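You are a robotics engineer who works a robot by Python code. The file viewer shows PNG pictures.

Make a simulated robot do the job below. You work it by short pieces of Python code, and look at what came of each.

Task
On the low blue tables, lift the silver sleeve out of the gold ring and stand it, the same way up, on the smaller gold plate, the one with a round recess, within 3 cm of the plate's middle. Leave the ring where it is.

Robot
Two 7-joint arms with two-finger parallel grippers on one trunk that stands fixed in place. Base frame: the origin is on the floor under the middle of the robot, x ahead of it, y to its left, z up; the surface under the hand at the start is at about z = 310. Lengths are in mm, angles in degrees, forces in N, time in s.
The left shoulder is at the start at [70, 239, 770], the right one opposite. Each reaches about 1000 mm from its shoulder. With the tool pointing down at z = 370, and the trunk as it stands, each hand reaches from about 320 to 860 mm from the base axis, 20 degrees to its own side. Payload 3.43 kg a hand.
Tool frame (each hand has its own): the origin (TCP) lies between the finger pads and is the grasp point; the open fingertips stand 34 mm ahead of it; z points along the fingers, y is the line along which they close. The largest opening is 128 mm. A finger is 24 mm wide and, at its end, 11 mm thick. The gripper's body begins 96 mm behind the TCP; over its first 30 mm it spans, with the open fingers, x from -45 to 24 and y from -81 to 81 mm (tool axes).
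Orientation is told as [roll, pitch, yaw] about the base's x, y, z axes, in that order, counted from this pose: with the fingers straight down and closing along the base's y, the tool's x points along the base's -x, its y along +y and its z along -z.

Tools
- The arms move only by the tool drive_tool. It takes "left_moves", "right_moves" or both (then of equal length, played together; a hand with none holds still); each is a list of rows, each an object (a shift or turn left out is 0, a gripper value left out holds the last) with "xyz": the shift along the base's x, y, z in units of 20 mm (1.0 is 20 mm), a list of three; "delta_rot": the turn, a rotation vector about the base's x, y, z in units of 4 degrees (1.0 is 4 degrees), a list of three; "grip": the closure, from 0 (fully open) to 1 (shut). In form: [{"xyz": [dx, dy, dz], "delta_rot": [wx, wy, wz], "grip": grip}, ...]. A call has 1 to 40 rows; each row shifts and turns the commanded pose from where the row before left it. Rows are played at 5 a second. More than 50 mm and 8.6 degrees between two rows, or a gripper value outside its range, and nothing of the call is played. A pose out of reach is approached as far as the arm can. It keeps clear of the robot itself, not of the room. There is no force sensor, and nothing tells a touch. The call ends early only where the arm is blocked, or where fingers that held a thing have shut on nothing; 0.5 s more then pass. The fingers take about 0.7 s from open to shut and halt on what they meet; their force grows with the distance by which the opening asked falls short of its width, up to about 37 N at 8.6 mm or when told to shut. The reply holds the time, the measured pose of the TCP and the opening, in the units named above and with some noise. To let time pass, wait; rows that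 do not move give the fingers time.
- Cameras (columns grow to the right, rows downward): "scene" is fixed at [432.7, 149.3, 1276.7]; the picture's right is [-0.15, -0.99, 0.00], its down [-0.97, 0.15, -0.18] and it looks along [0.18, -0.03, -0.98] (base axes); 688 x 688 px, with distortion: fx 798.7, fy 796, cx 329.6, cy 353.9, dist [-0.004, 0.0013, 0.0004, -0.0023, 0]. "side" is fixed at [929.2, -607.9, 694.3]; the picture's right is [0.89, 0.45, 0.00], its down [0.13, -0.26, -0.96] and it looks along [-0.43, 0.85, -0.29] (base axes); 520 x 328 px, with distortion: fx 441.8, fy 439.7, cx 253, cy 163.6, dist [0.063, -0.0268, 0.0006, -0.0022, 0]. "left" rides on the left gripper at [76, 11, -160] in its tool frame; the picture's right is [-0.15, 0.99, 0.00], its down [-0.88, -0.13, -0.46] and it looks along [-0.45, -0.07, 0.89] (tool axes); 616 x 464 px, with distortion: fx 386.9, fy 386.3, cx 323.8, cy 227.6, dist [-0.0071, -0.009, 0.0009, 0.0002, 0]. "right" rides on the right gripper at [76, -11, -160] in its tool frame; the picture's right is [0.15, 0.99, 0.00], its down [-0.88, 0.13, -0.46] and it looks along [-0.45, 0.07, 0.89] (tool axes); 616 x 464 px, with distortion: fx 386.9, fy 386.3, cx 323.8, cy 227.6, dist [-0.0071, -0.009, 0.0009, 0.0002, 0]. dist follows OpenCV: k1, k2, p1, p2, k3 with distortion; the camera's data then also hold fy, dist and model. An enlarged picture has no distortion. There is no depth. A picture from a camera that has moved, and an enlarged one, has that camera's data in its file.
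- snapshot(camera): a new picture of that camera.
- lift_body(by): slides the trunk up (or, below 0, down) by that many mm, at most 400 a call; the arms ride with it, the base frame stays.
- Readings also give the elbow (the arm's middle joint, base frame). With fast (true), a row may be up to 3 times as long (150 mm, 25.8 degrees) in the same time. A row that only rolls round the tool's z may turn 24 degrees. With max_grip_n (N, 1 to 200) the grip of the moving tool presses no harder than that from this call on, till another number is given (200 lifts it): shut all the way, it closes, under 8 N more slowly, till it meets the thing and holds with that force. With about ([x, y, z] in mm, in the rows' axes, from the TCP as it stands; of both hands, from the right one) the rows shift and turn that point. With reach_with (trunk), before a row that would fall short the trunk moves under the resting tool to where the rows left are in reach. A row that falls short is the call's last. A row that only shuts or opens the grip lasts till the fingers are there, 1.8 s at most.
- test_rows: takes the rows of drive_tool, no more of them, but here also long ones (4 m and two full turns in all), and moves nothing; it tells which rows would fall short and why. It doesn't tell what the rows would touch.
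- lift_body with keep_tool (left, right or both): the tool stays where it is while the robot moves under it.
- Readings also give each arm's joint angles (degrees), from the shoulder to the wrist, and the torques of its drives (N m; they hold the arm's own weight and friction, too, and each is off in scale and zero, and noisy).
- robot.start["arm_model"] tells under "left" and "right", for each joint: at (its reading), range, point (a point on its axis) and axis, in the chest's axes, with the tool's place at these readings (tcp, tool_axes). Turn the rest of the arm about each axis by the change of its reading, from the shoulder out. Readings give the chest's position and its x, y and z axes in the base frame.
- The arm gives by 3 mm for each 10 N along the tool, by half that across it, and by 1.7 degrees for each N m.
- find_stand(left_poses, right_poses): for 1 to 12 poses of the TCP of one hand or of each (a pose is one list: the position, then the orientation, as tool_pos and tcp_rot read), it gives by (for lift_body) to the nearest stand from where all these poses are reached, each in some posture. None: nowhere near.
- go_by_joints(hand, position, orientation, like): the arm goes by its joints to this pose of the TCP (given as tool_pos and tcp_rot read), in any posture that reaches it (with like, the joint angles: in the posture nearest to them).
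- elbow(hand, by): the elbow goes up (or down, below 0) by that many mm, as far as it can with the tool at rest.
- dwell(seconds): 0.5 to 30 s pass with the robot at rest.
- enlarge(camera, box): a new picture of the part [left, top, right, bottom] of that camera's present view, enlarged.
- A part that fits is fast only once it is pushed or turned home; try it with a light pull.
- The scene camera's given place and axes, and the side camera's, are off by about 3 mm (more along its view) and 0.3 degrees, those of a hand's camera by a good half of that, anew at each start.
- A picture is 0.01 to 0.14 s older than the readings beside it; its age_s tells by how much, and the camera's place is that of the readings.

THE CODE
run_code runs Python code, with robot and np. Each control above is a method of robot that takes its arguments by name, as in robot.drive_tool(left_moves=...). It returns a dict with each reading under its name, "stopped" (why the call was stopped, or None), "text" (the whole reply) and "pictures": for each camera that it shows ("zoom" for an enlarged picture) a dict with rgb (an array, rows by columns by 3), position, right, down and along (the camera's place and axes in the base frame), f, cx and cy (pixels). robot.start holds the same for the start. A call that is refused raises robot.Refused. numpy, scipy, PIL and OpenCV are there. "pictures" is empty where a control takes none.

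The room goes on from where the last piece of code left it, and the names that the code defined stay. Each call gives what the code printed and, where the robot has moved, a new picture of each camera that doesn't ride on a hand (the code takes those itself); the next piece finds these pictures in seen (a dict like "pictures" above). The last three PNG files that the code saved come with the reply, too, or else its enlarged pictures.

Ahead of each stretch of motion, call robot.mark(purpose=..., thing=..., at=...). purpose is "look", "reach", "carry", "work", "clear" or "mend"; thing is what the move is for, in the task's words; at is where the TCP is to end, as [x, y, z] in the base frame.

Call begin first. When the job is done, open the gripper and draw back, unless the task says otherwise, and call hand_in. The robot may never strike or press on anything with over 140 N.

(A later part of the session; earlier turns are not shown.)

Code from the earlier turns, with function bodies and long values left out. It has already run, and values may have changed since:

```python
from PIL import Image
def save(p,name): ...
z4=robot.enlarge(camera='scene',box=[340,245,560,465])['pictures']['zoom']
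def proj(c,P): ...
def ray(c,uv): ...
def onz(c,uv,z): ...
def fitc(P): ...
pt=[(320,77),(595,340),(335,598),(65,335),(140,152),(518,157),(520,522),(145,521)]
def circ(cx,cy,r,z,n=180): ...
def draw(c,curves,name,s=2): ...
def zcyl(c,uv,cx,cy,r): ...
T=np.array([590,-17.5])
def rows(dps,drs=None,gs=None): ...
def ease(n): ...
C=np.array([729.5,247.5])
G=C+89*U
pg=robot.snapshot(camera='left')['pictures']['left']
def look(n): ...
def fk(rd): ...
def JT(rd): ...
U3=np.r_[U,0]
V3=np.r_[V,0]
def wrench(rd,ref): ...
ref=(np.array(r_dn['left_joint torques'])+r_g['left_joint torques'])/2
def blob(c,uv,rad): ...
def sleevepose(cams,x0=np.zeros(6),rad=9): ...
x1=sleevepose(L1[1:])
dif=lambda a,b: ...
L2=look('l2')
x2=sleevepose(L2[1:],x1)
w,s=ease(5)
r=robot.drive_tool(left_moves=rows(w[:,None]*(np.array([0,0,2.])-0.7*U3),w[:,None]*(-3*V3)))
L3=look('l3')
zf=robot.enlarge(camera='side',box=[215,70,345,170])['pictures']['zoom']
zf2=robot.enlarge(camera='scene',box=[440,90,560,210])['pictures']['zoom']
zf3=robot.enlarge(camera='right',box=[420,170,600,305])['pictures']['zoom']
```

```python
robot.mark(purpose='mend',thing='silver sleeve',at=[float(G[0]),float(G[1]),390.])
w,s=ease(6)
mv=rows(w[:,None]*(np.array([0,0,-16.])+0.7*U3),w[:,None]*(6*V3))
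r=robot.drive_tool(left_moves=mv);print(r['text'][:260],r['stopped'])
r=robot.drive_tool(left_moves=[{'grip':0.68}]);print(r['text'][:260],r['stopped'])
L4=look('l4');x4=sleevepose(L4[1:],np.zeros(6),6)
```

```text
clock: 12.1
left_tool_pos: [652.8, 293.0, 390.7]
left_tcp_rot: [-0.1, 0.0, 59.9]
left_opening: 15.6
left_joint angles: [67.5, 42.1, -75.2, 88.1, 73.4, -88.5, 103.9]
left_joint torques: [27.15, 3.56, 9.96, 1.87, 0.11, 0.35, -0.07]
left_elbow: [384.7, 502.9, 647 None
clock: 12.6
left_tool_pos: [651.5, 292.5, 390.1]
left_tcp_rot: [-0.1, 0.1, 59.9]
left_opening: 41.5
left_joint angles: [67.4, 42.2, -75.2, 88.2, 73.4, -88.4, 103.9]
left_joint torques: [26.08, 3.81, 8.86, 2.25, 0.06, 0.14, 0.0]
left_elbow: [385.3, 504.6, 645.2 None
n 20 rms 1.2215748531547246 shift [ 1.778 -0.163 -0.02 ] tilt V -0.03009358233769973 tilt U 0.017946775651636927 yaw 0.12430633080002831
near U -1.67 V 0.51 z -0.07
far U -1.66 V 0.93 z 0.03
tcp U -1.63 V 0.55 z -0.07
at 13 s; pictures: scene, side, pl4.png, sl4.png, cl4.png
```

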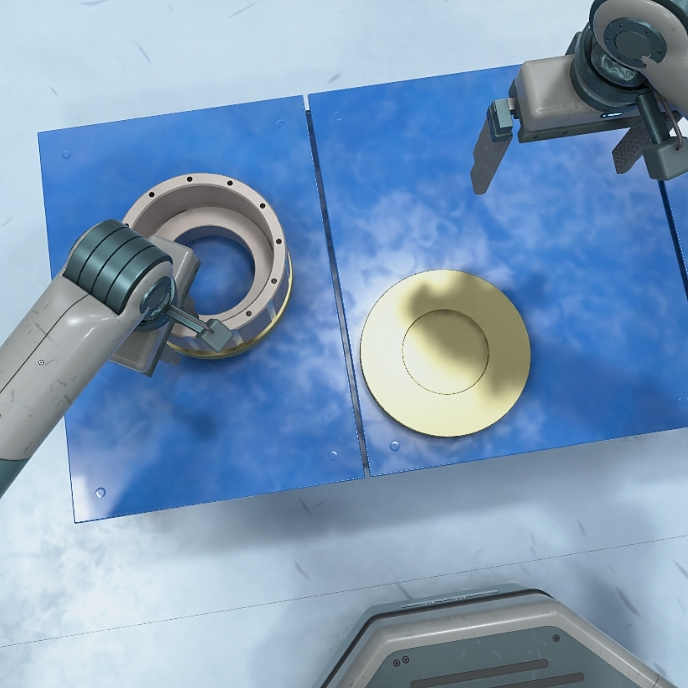

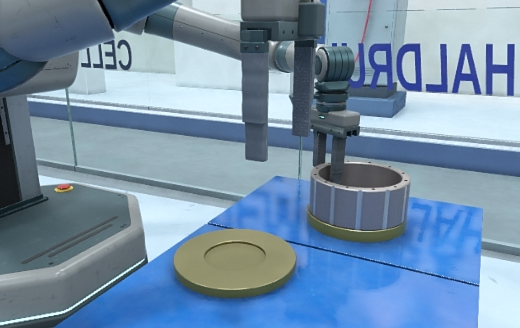

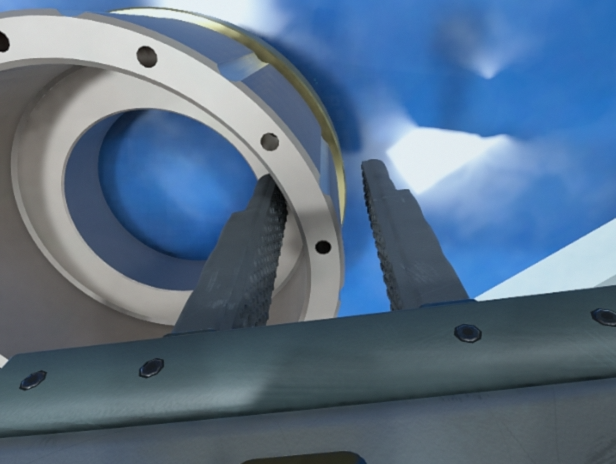

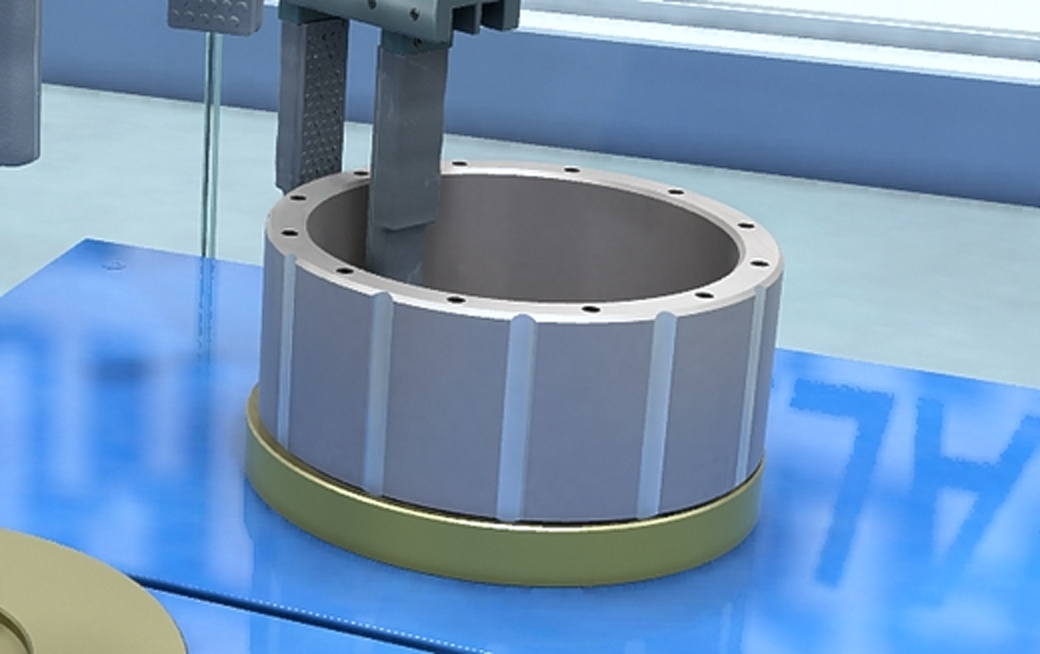

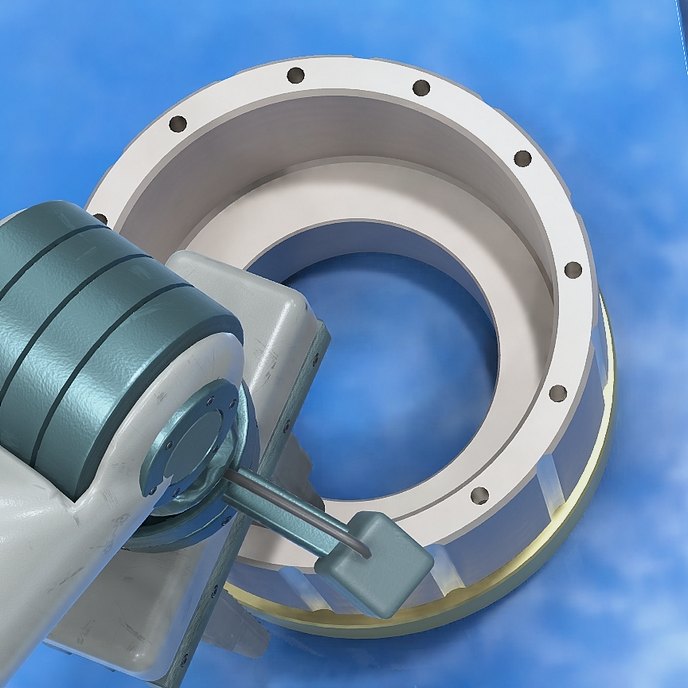

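```python
C2=np.array([730.8,247.5]);ps=np.array([651.7,292.5,390.3])
robot.mark(purpose='reach',thing='silver sleeve',at=[*C2.tolist(),355.])
#            lateral share, z
K=np.array([[0,390.3],[0,395],[0,408],[0,426],[0,444],[.03,458],[.14,465],[.32,467],[.52,466],[.72,459],[.87,446],[.96,428],[1,408],[1,389],[1,374],[1,363],[1,357],[1,355]])
P=np.c_[ps[:2]+K[:,:1]*(C2-ps[:2]),K[:,1]]
dr=np.diff(K[:,0])[:,None]*np.array([0,0,-35.])
gs=np.interp(np.arange(1,len(K)),[8,12],[.68,.53])
mv=rows(np.diff(P,axis=0),dr,gs)
t=robot.test_rows(left_moves=mv)['text'];print(t)
if t.startswith('every'):
    r=robot.drive_tool(left_moves=mv);print(r['text'][:260],r['stopped']);r_in=r
    L5=look('l5')
```

```text
every row is in reach
clock: 16.4
left_tool_pos: [732.4, 246.1, 354.7]
left_tcp_rot: [0.0, 0.4, 24.9]
left_opening: 60.3
left_joint angles: [69.9, 28.6, -78.8, 64.9, 73.7, -83.7, 60.5]
left_joint torques: [30.32, 1.38, 7.57, 1.62, -0.08, 0.08, -0.11]
left_elbow: [437.6, 413.7, 640. None
at 16 s; pictures: scene, side, pl5.png, sl5.png, cl5.png
```

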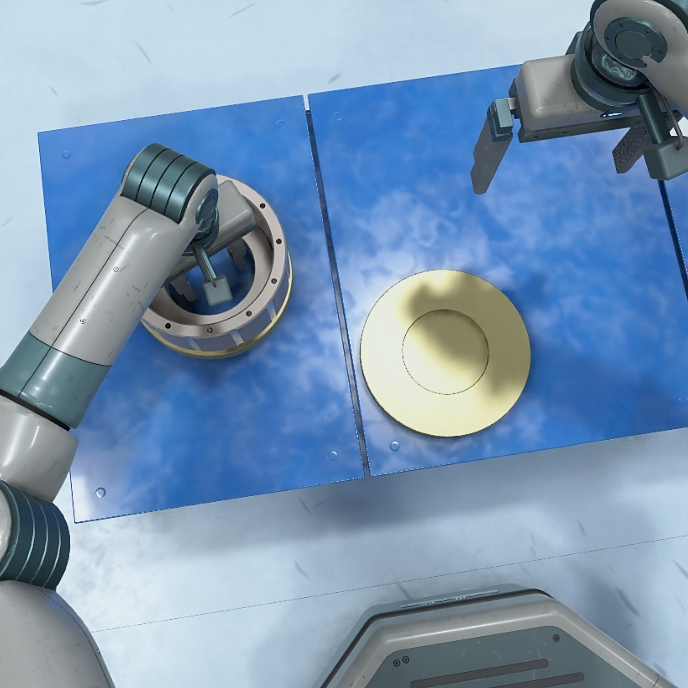

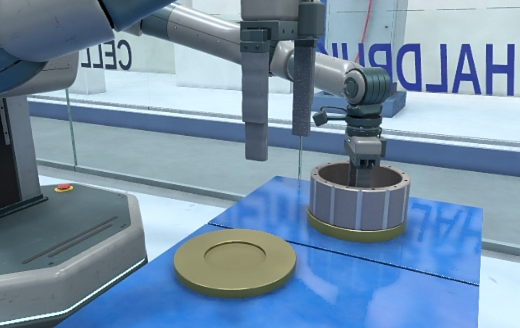

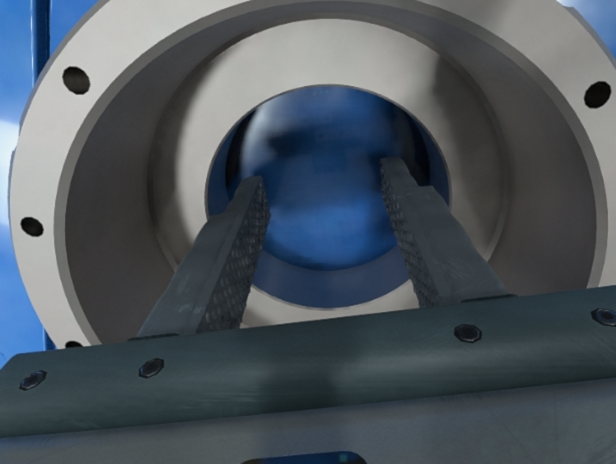

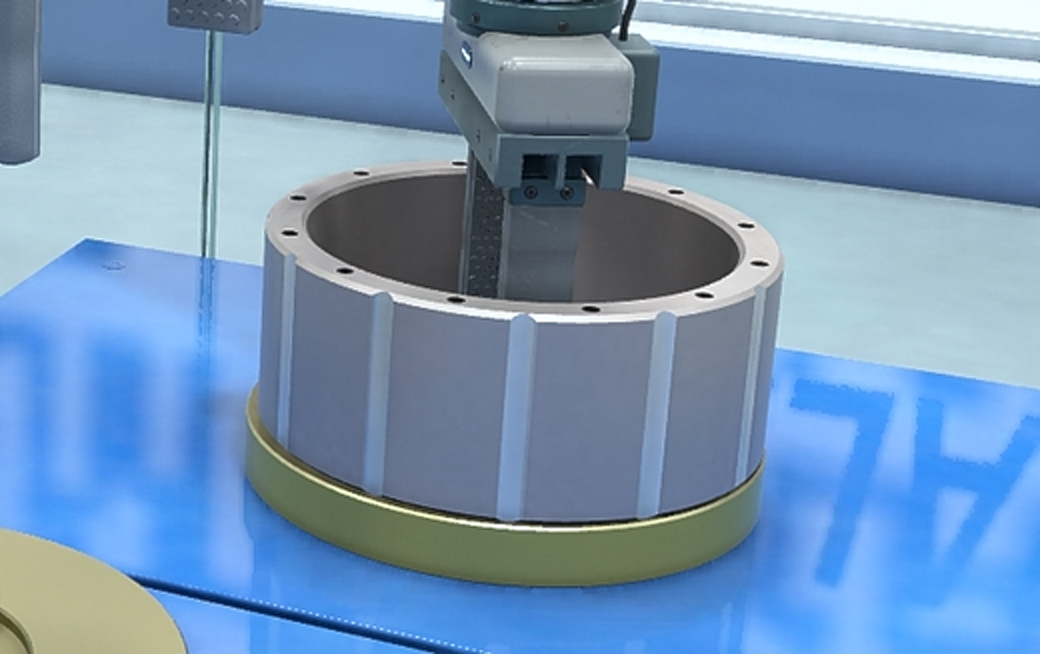

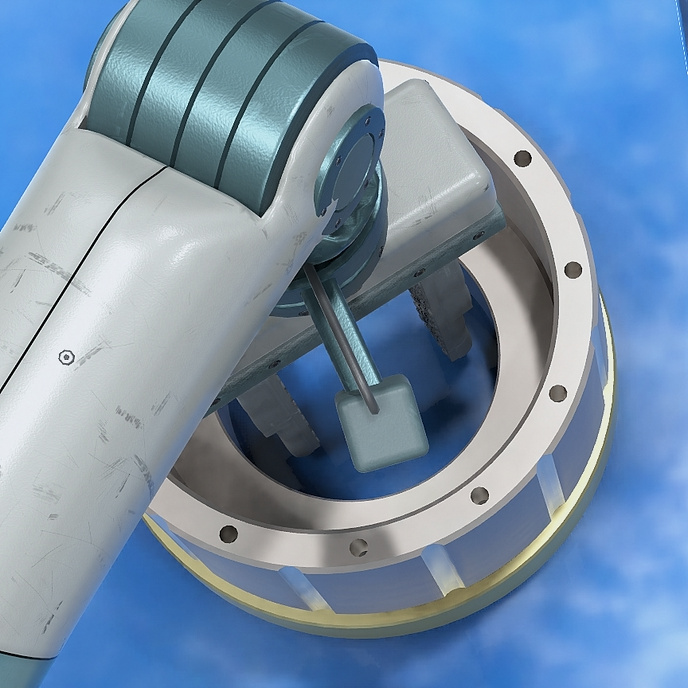

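```python
p5=L5[0]
b5=[(328,84),(451,195),(205,205),(330,309),(245,116),(415,118),(400,286),(265,291)]
U2=np.array([-np.sin(np.radians(25)),np.cos(np.radians(25))]);V2=np.array([U2[1],-U2[0]])
tp=np.array(r['left_tool_pos'])
for z in (346,348,350,352):
    f=fitc(onz(p5,b5,z));d=np.array(f[:2])-tp[:2];print(z,np.round(f,1),'U',d@U2,'V',d@V2)
bb=[(325,271),(270,254),(385,251),(227,180),(428,180)]
for z in (314,316,318,320,322): print(z,np.round(fitc(onz(p5,bb,z)),1))
print(fitc(onz(p5,[(76,80),(32,227),(597,95)],415)))
tips=onz(p5,[(261,176),(380,158)],tp[2]-34)
print((tips[:,:2]-tp[:2])@U2,(tips[:,:2]-tp[:2])@V2)
```

```text
346 [729.9 249.1  57.9   0.5] U 3.7214843247647003 V -0.9842229044871591
348 [729.1 248.8  57.2   0.5] U 3.83474214568364 V -1.8843420116943888
350 [728.2 248.5  56.5   0.5] U 3.947999966602511 V -2.784461118902277
352 [727.3 248.2  55.8   0.5] U 4.061257787522439 V -3.6845802261124327
314 [729.  248.3  55.1   0.5]
316 [728.3 248.1  54.5   0.5]
318 [727.6 247.9  54.    0.5]
320 [726.9 247.7  53.4   0.5]
322 [726.2 247.4  52.9   0.5]
(np.float64(728.8483256541424), np.float64(248.6997572982201), np.float64(90.5294899621958), np.float64(1.144716470506161e-12))
[-29.705  33.126] [-15.333 -15.887]
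at 16 s; pictures: none, as the robot has not moved
```

```python
d=np.r_[1.8*U2+0.5*V2,0]
r=robot.drive_tool(left_moves=rows([d/2,d/2],None,[.44,.35])+[{'grip':0.0}]);print(r['text'][:260],r['stopped']);r_sp=r
L6=look('l6');x6=sleevepose(L6[1:],x4,6)
```

```text
clock: 23.6
left_tool_pos: [730.4, 249.4, 355.1]
left_tcp_rot: [0.2, 0.0, 25.0]
left_opening: 86.6
left_joint angles: [69.8, 28.9, -78.7, 65.6, 73.1, -83.8, 60.9]
left_joint torques: [30.68, 1.78, 8.07, 1.58, -0.03, 0.71, -0.04]
left_elbow: [438.2, 420.1, 636. None
n 15 rms 0.8701571606614606 shift [ 2.421 -0.355  0.153] tilt V -0.04786420285474507 tilt U -0.09823119892763156 yaw -0.2881208176110634
near U -2.35 V 1.53 z 0.07
far U -2.34 V 0.56 z 0.23
tcp U -2.30 V 1.39 z 0.08
at 26 s; pictures: scene, side, pl6.png, sl6.png, cl6.png
```

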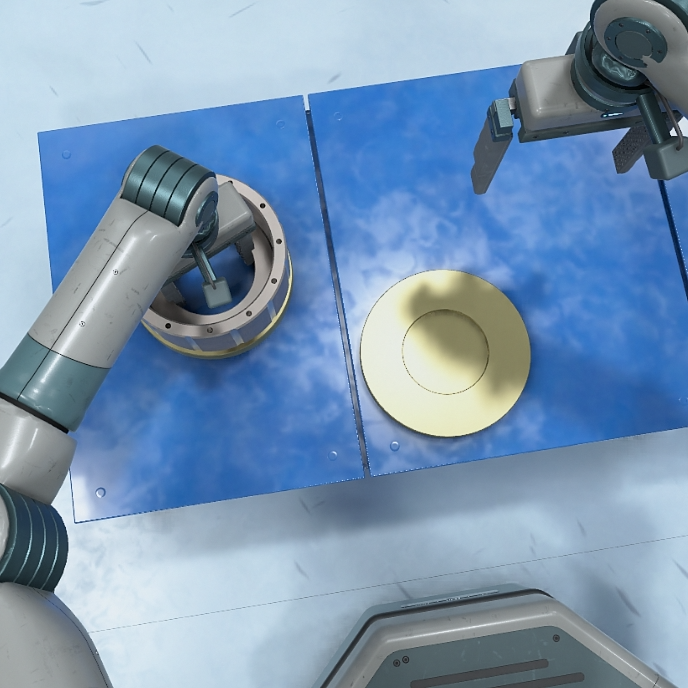

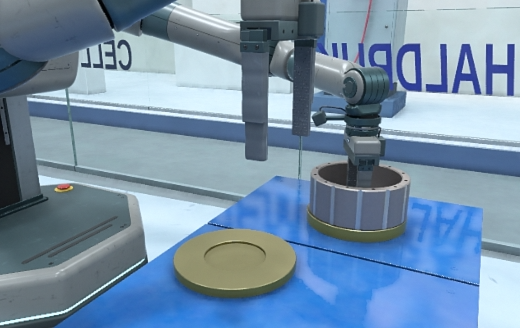

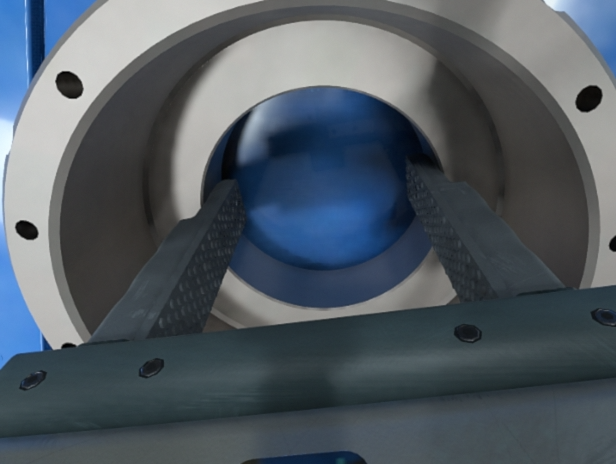

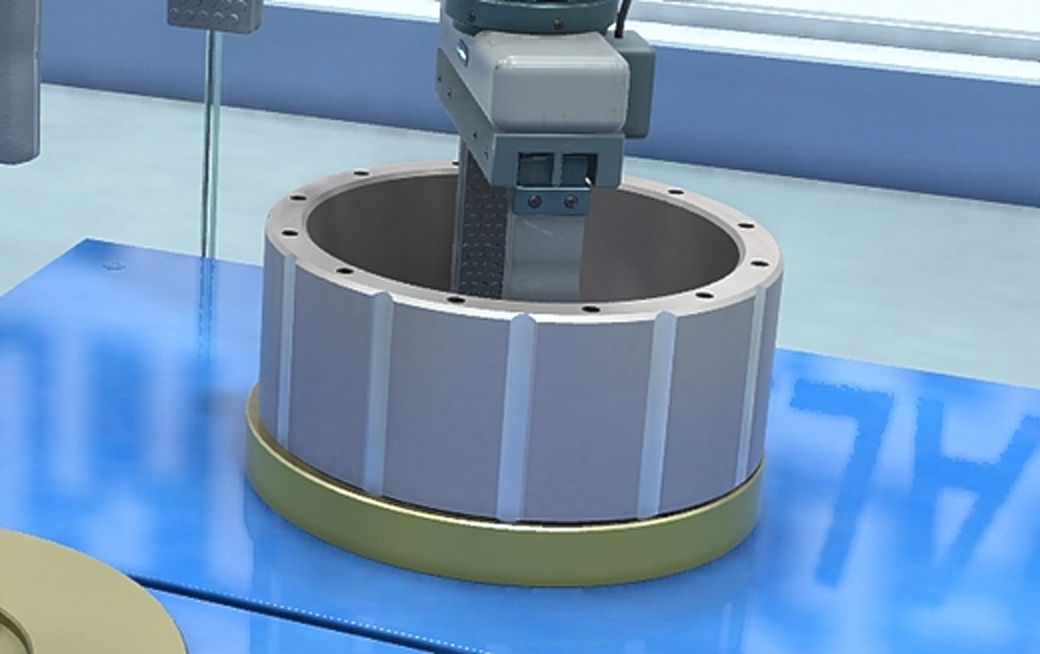

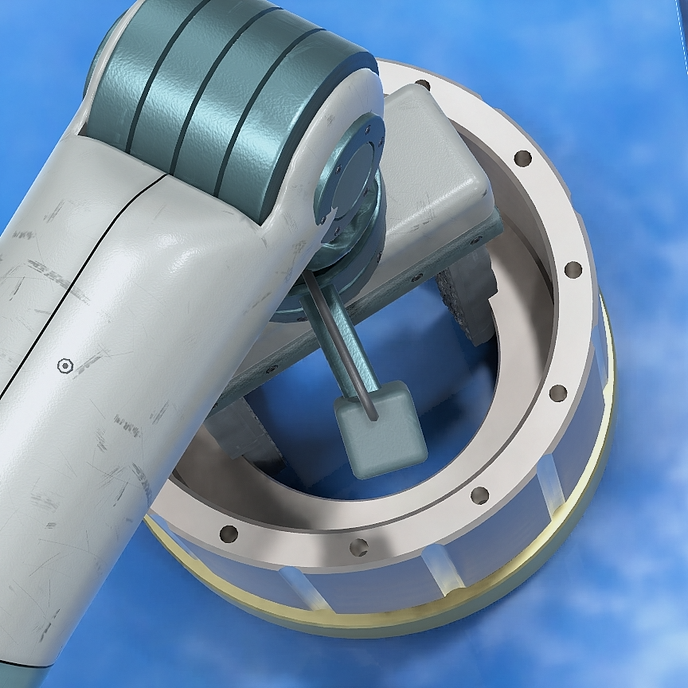

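```python
robot.mark(purpose='carry',thing='silver sleeve',at=[float(T[0]),float(T[1]),363.])
w,s=ease(6)
r=robot.drive_tool(left_moves=rows(w[:,None]*np.array([0,0,19.])));print(r['text'][:260],r['stopped']);r_l7=r
L7=look('l7');x7=sleevepose(L7[1:],np.r_[x4[:2],r['left_tool_pos'][2]-355,0,0,0],8)
wrench(r,np.array(r_in['left_joint torques']))
Image.fromarray(dif(L7[0],L6[0])).save('d2.png')
```

```text
clock: 30.0
left_tool_pos: [729.8, 248.6, 362.9]
left_tcp_rot: [0.1, 0.5, 24.9]
left_opening: 86.6
left_joint angles: [70.3, 29.1, -77.9, 66.2, 73.4, -85.3, 61.0]
left_joint torques: [51.06, 2.64, 16.18, 4.87, -0.14, 0.44, 0.12]
left_elbow: [437.7, 418.5, 644. None
n 15 rms 0.9703976115434124 shift [3.087 0.062 8.208] tilt V 0.05316247004102668 tilt U 0.22097377553835387 yaw -0.33278922852967896
near U -2.57 V 1.84 z 8.30
far U -2.56 V 0.71 z 8.12
tcp U -2.62 V 2.02 z 8.29
[2, 4] [30.369 -0.393] res [ 0.457  1.238 -1.177  0.307 -0.033  0.008  0.231]
[0, 2, 4] [ 3.299 31.    -1.176] res [ 0.51   0.1   -1.254  0.269 -0.033  0.005  0.232]
[0, 1, 2, 3, 4, 5] [ 5.023 -1.445 31.399 -0.41  -1.584  0.227] res [ 0.579  0.108 -1.219 -0.     0.015  0.011  0.003]
at 33 s; pictures: scene, side, sl7.png, cl7.png, d2.png
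```

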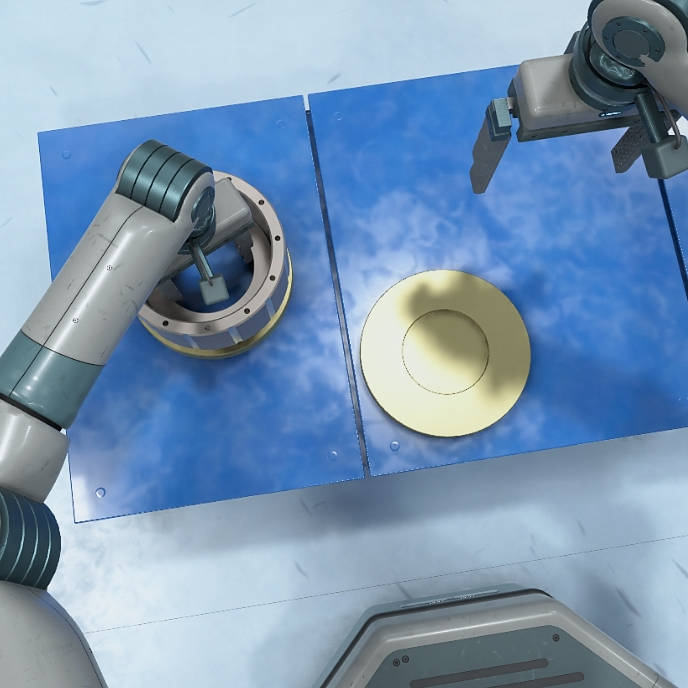

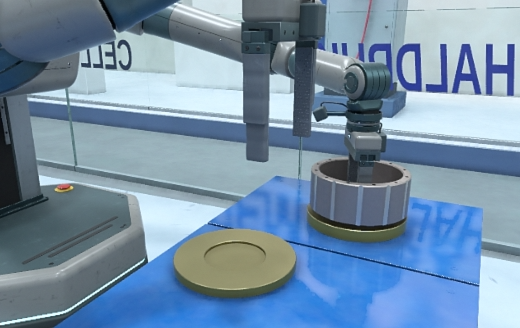

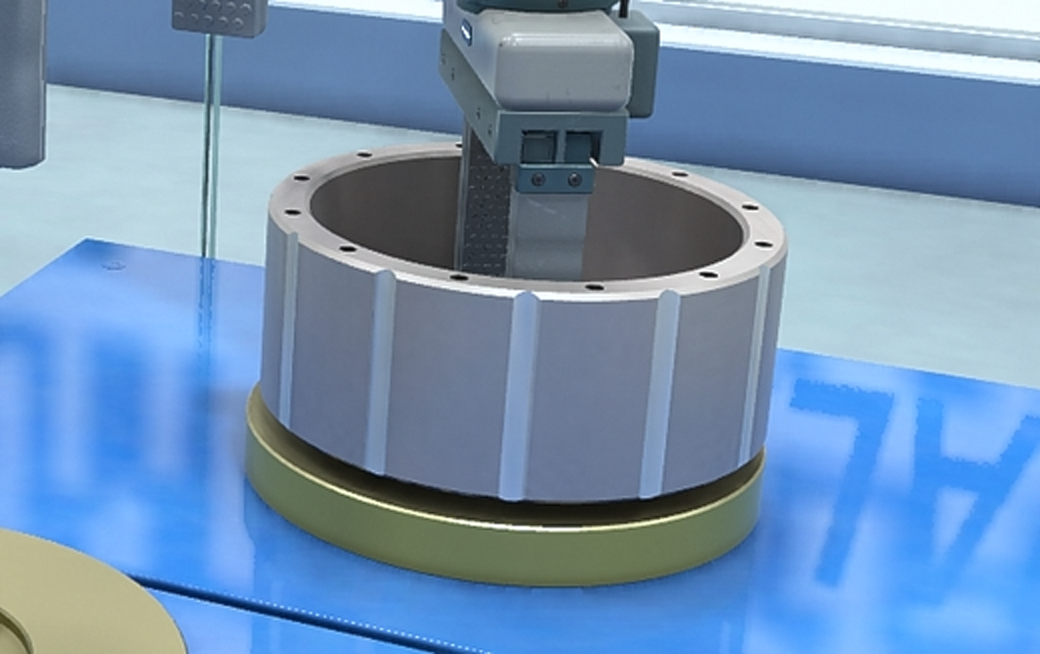

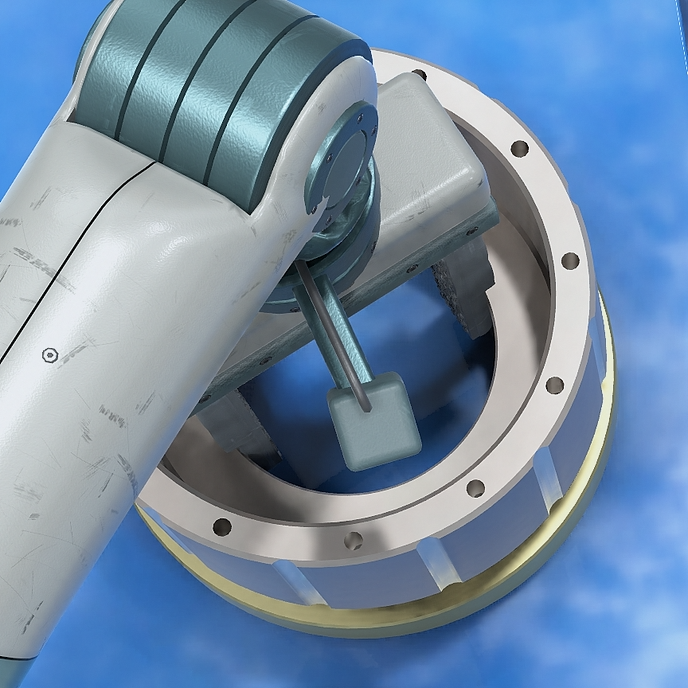

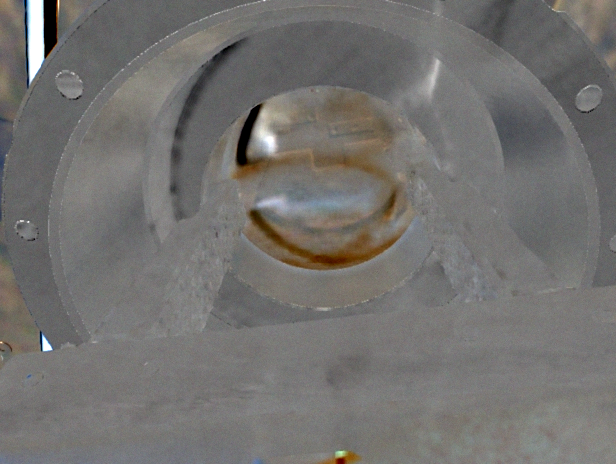

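```python
T2=np.array([591.5,-19.]);ps=np.array([730.2,248.8,363.2])
N=26;t=np.arange(N+1)
sm=lambda a,b:(1-np.cos(np.pi*np.clip((t-a)/(b-a),0,1)))/2
P=np.c_[ps[:2]+sm(5,23)[:,None]*(T2-ps[:2]),ps[2]+40*sm(0,8)-24*sm(19,26)]
mv=rows(np.diff(P,axis=0))
tt=robot.test_rows(left_moves=mv)['text'];print(tt)
pc=robot.snapshot(camera='left')['pictures']['left']
sl=np.linalg.norm(blob(pc,(27,230),15)-blob(L6[0],(27,230),15));print('slip px',sl)
if tt.startswith('every') and sl<1.5:
    r=robot.drive_tool(left_moves=mv);print(r['text'][:260],r['stopped']);r_c=r
    p8=robot.snapshot(camera='left')['pictures']['left'];save(p8,'p8.png')
    s8=robot.enlarge(camera='side',box=[125,170,345,315])['pictures']['zoom'];draw(s8,[],'s8.png')
    c8=robot.enlarge(camera='scene',box=[340,235,580,475])['pictures']['zoom'];save(c8,'c8.png')
    print('slip px',blob(p8,(27,230),15),blob(L6[0],(27,230),15))
```

```text
every row is in reach
slip px 1.0358702470789942
clock: 42.6
left_tool_pos: [591.3, -19.8, 381.6]
left_tcp_rot: [0.0, 0.1, 25.1]
left_opening: 86.8
left_joint angles: [68.9, 12.0, -82.3, 88.3, 69.0, -92.1, 99.6]
left_joint torques: [44.69, -3.93, 17.38, 6.06, 0.05, 0.1, 0.06]
left_elbow: [468.4, 293.8, 619.4 None
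slip px [ 27.109 231.983] [ 26.331 229.697]
at 45 s; pictures: scene, side, p8.png, s8.png, c8.png
```

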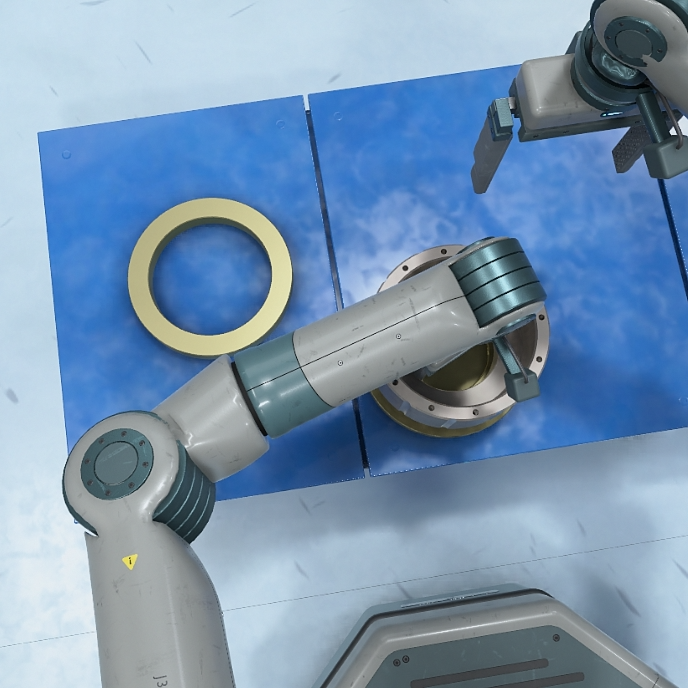

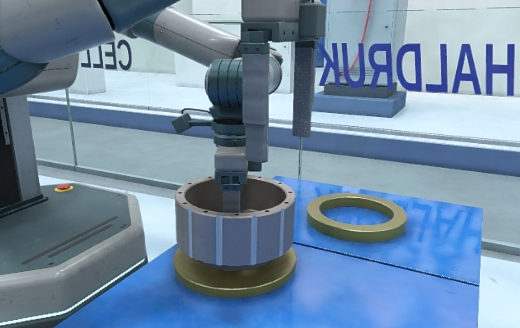

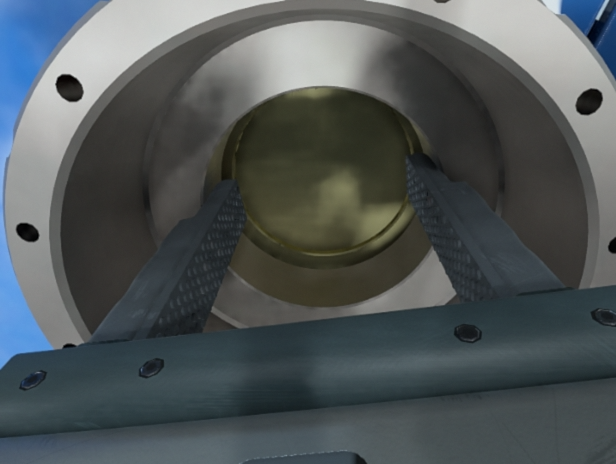

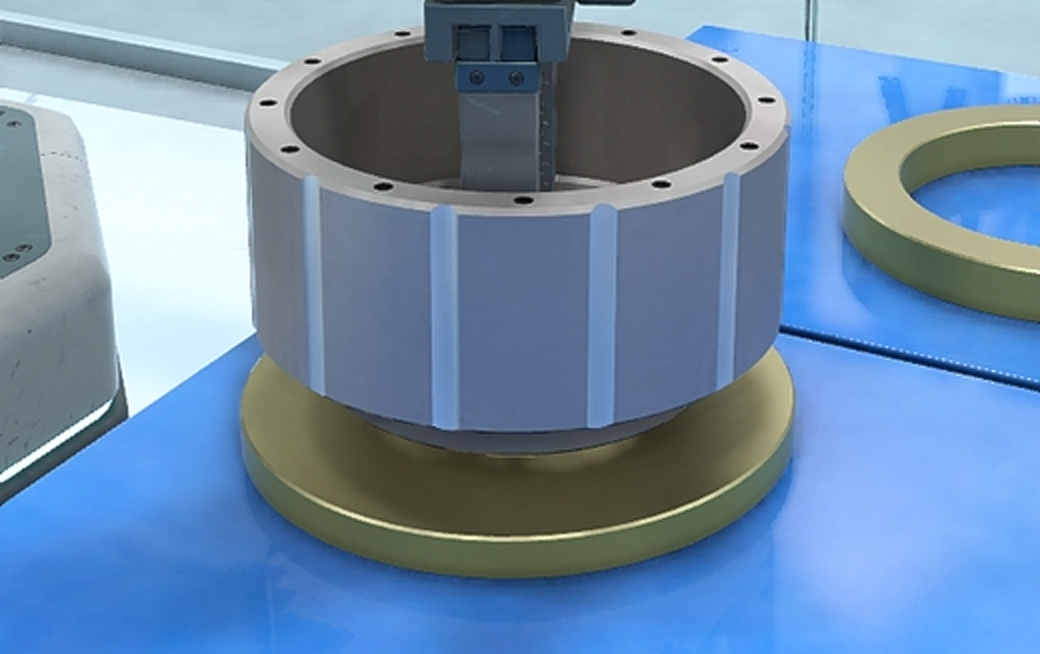

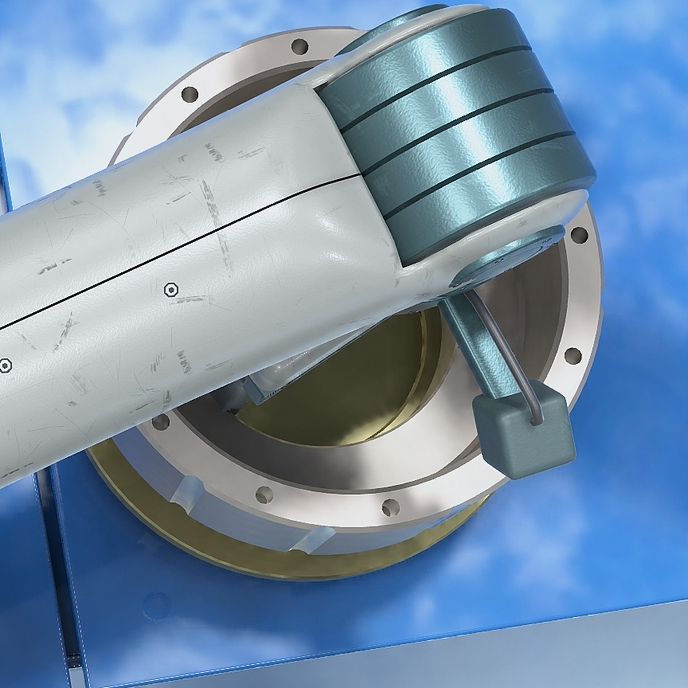

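```python
w,s=ease(9)
r=robot.drive_tool(left_moves=rows(w[:,None]*np.array([0,0,-26.5])));print(r['text'][:260],r['stopped']);r_d=r
def look2(n):
    p=robot.snapshot(camera='left')['pictures']['left'];save(p,f'p{n}.png')
    s_=robot.enlarge(camera='side',box=[125,170,345,315])['pictures']['zoom'];draw(s_,[],f's{n}.png')
    c=robot.enlarge(camera='scene',box=[340,235,580,475])['pictures']['zoom'];save(c,f'c{n}.png')
    return p,s_,c
L9=look2(9)
wrench(r,np.array(r_c['left_joint torques']))
```

```text
clock: 50.6
left_tool_pos: [592.7, -20.6, 369.6]
left_tcp_rot: [0.1, -0.5, 25.1]
left_opening: 86.8
left_joint angles: [67.7, 11.6, -82.6, 87.3, 67.3, -91.6, 99.2]
left_joint torques: [27.76, -1.32, 7.98, 0.28, -1.26, 1.52, -0.11]
left_elbow: [465.2, 293.2, 60 None
[2, 4] [-35.662  -1.993] res [-0.066 -0.493  1.472 -1.855 -0.051 -0.04  -0.195]
[0, 2, 4] [ -9.097 -36.814   0.146] res [-0.742 -0.022  1.061  0.043 -0.05  -0.047 -0.168]
[0, 1, 2, 3, 4, 5] [ -9.109   0.344 -36.877   0.029   0.146  -0.161] res [-0.768 -0.097  1.139  0.    -0.014 -0.016 -0.007]
at 54 s; pictures: scene, side, p9.png, s9.png, c9.png
```

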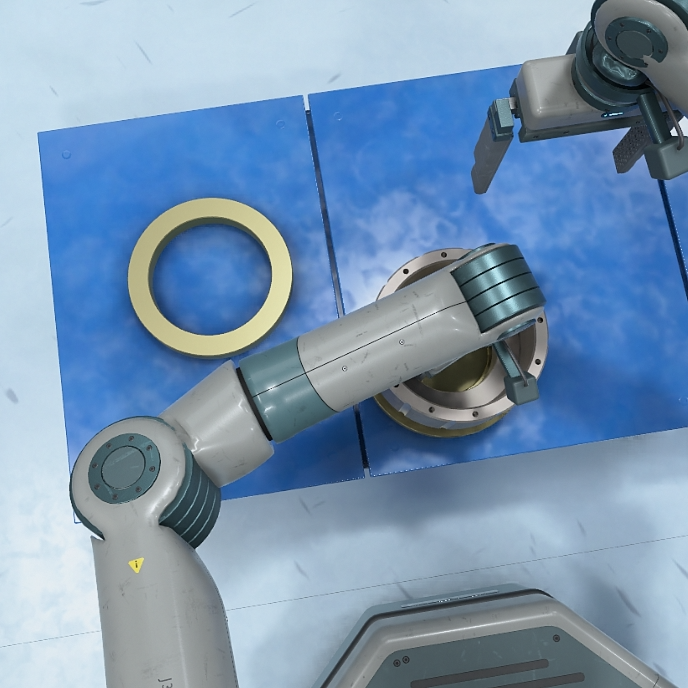

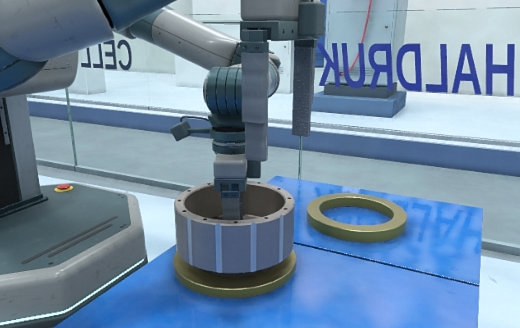

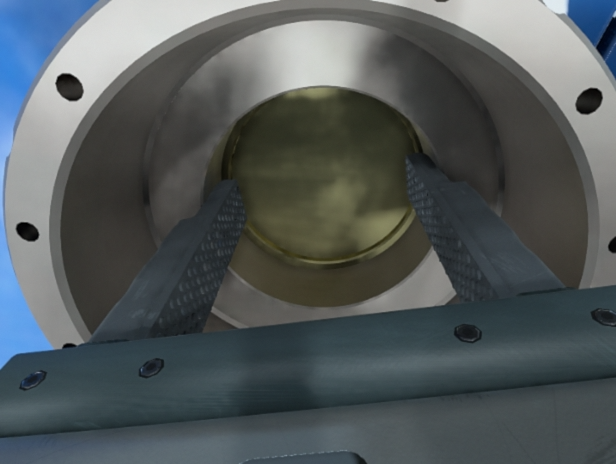

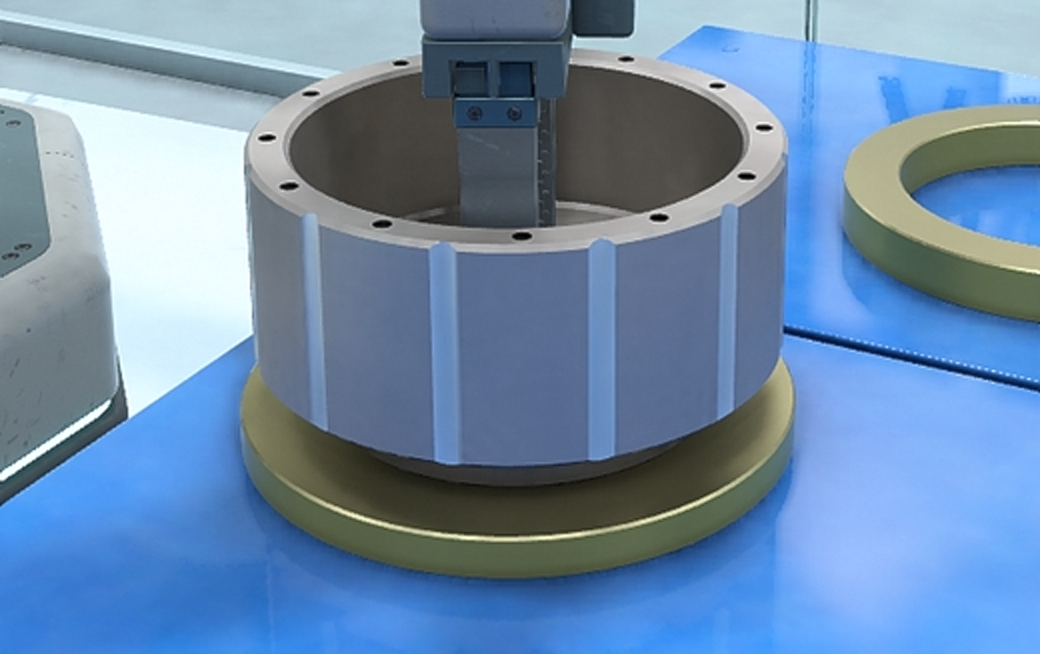

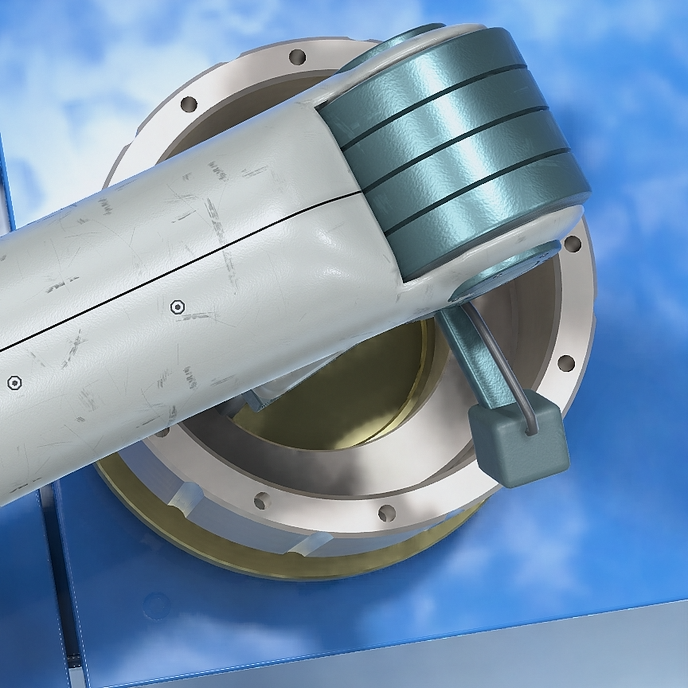

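```python
ps=np.array([592.,-20.,367.]);E=np.array([570.,180.,515.])
robot.mark(purpose='clear',thing='silver sleeve',at=E.tolist())
N=18;t=np.arange(N+1)
P=np.c_[ps[:2]+sm(7,18)[:,None]*(E[:2]-ps[:2]),ps[2]+(E[2]-ps[2])*sm(0,11)]
gs=0.53*(1-sm(10,16))[1:]
mv=rows(np.diff(P,axis=0),None,gs)
tt=robot.test_rows(left_moves=mv)['text'];print(tt)
if tt.startswith('every'):
    r=robot.drive_tool(left_moves=[{'grip':0.53}]);print(r['text'][:120],r['stopped'])
    if r['left_opening']<68:
        r=robot.drive_tool(left_moves=mv);print(r['text'][:260],r['stopped'])
        L10=look2(10)
```

```text
every row is in reach
clock: 56.7
left_tool_pos: [591.4, -18.5, 363.1]
left_tcp_rot: [0.3, 0.1, 25.3]
left_opening: 60.7
left_joint angles: [6 None
clock: 60.8
left_tool_pos: [569.5, 181.5, 510.4]
left_tcp_rot: [0.2, 0.2, 25.2]
left_opening: 128.0
left_joint angles: [76.5, 38.2, -74.4, 109.5, 82.1, -100.2, 94.3]
left_joint torques: [26.35, 2.01, 9.17, 1.36, 0.13, -0.01, 0.11]
left_elbow: [420.8, 480.4, 69 None
at 61 s; pictures: scene, side, p10.png, s10.png, c10.png
```

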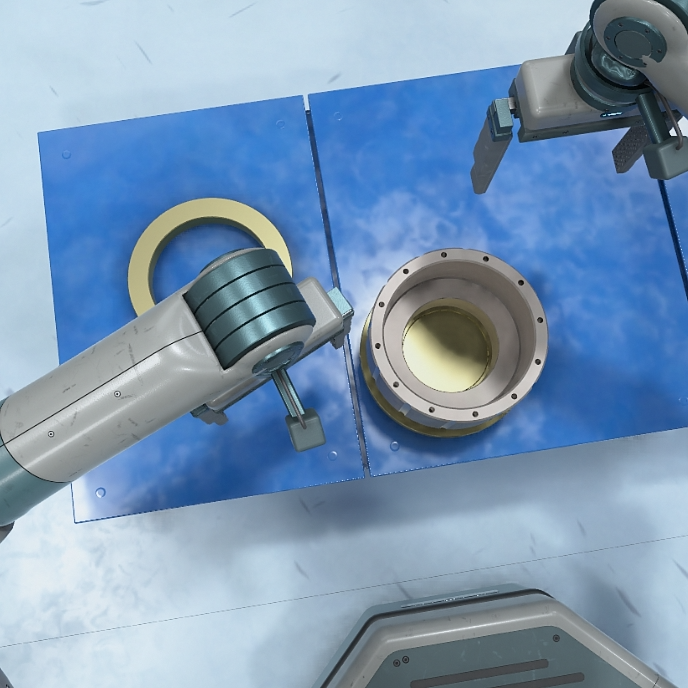

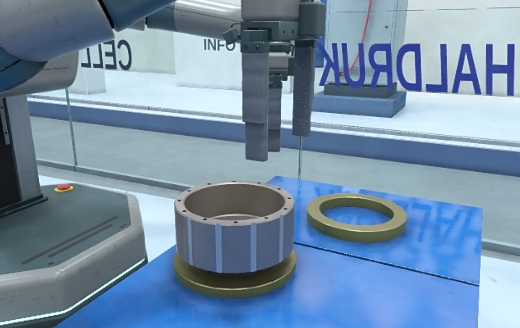

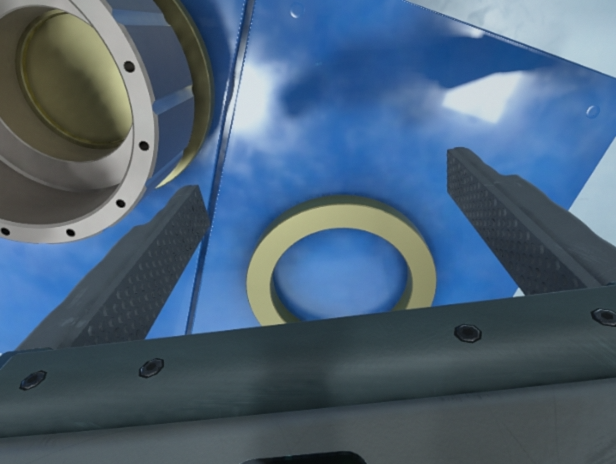

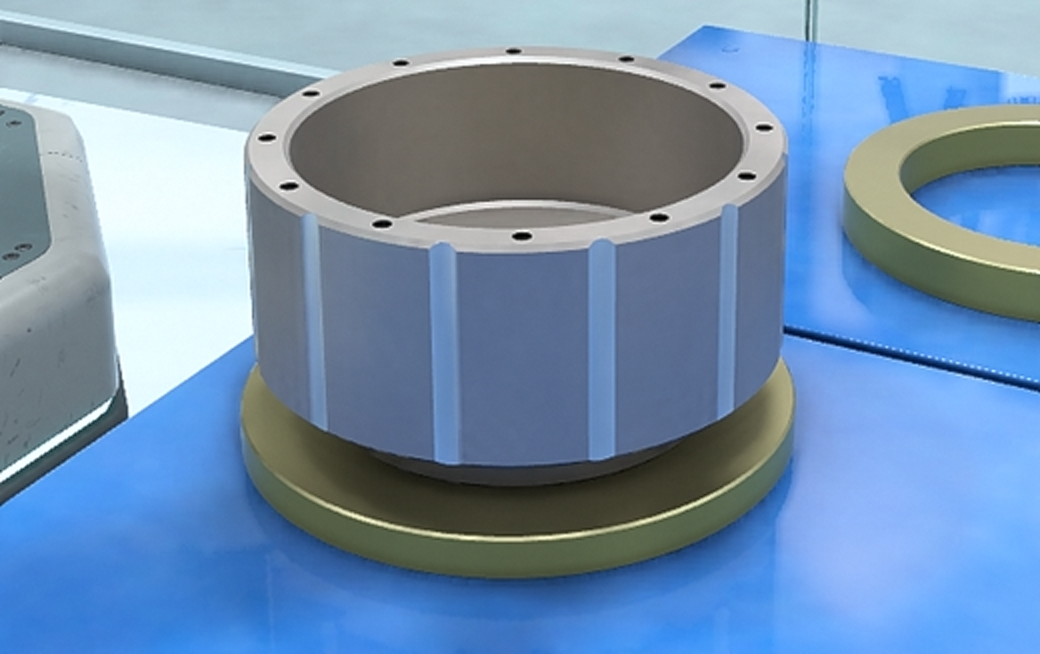

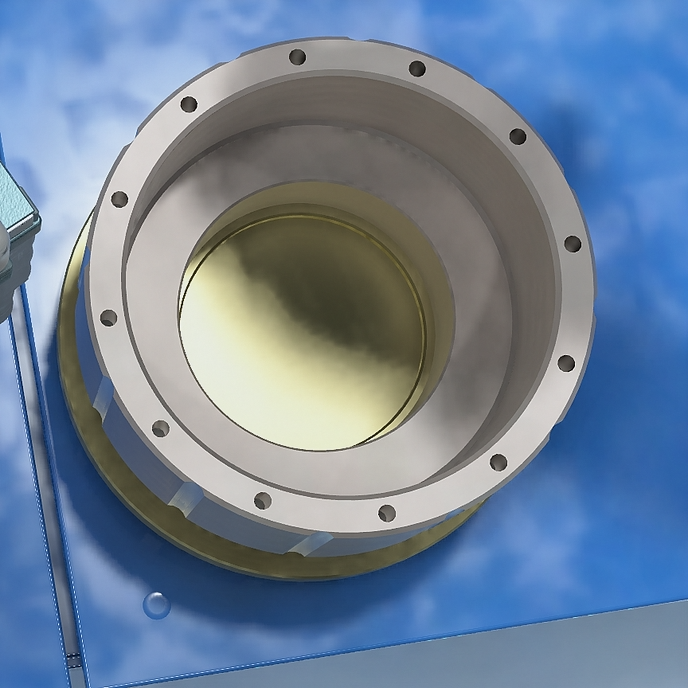

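```python
hf=[(297,57),(417,69),(518,136),(573,244),(566,363),(499,462),(387,513),(262,501),(160,428),(107,318),(119,199),(189,104)]
f=fitc(onz(L10[2],hf,428));p=fitc(onz(z4,pt,325));print(np.round(f,1),np.round(p,1),np.hypot(f[0]-p[0],f[1]-p[1]))
print('ring',np.round(fitc(onz(seen['scene'],[(210,198),(128,275),(150,223),(270,222),(292,265)],331)),1))
```

```text
[590.4 -17.5  90.1   0.2] [589.6 -17.3 103.3   0.3] 0.8494735440189252
ring [726.2 252.6 100.9   0.6]
at 61 s; pictures: none, as the robot has not moved
```

Request:
hand_in()

```text
Handed in.
```

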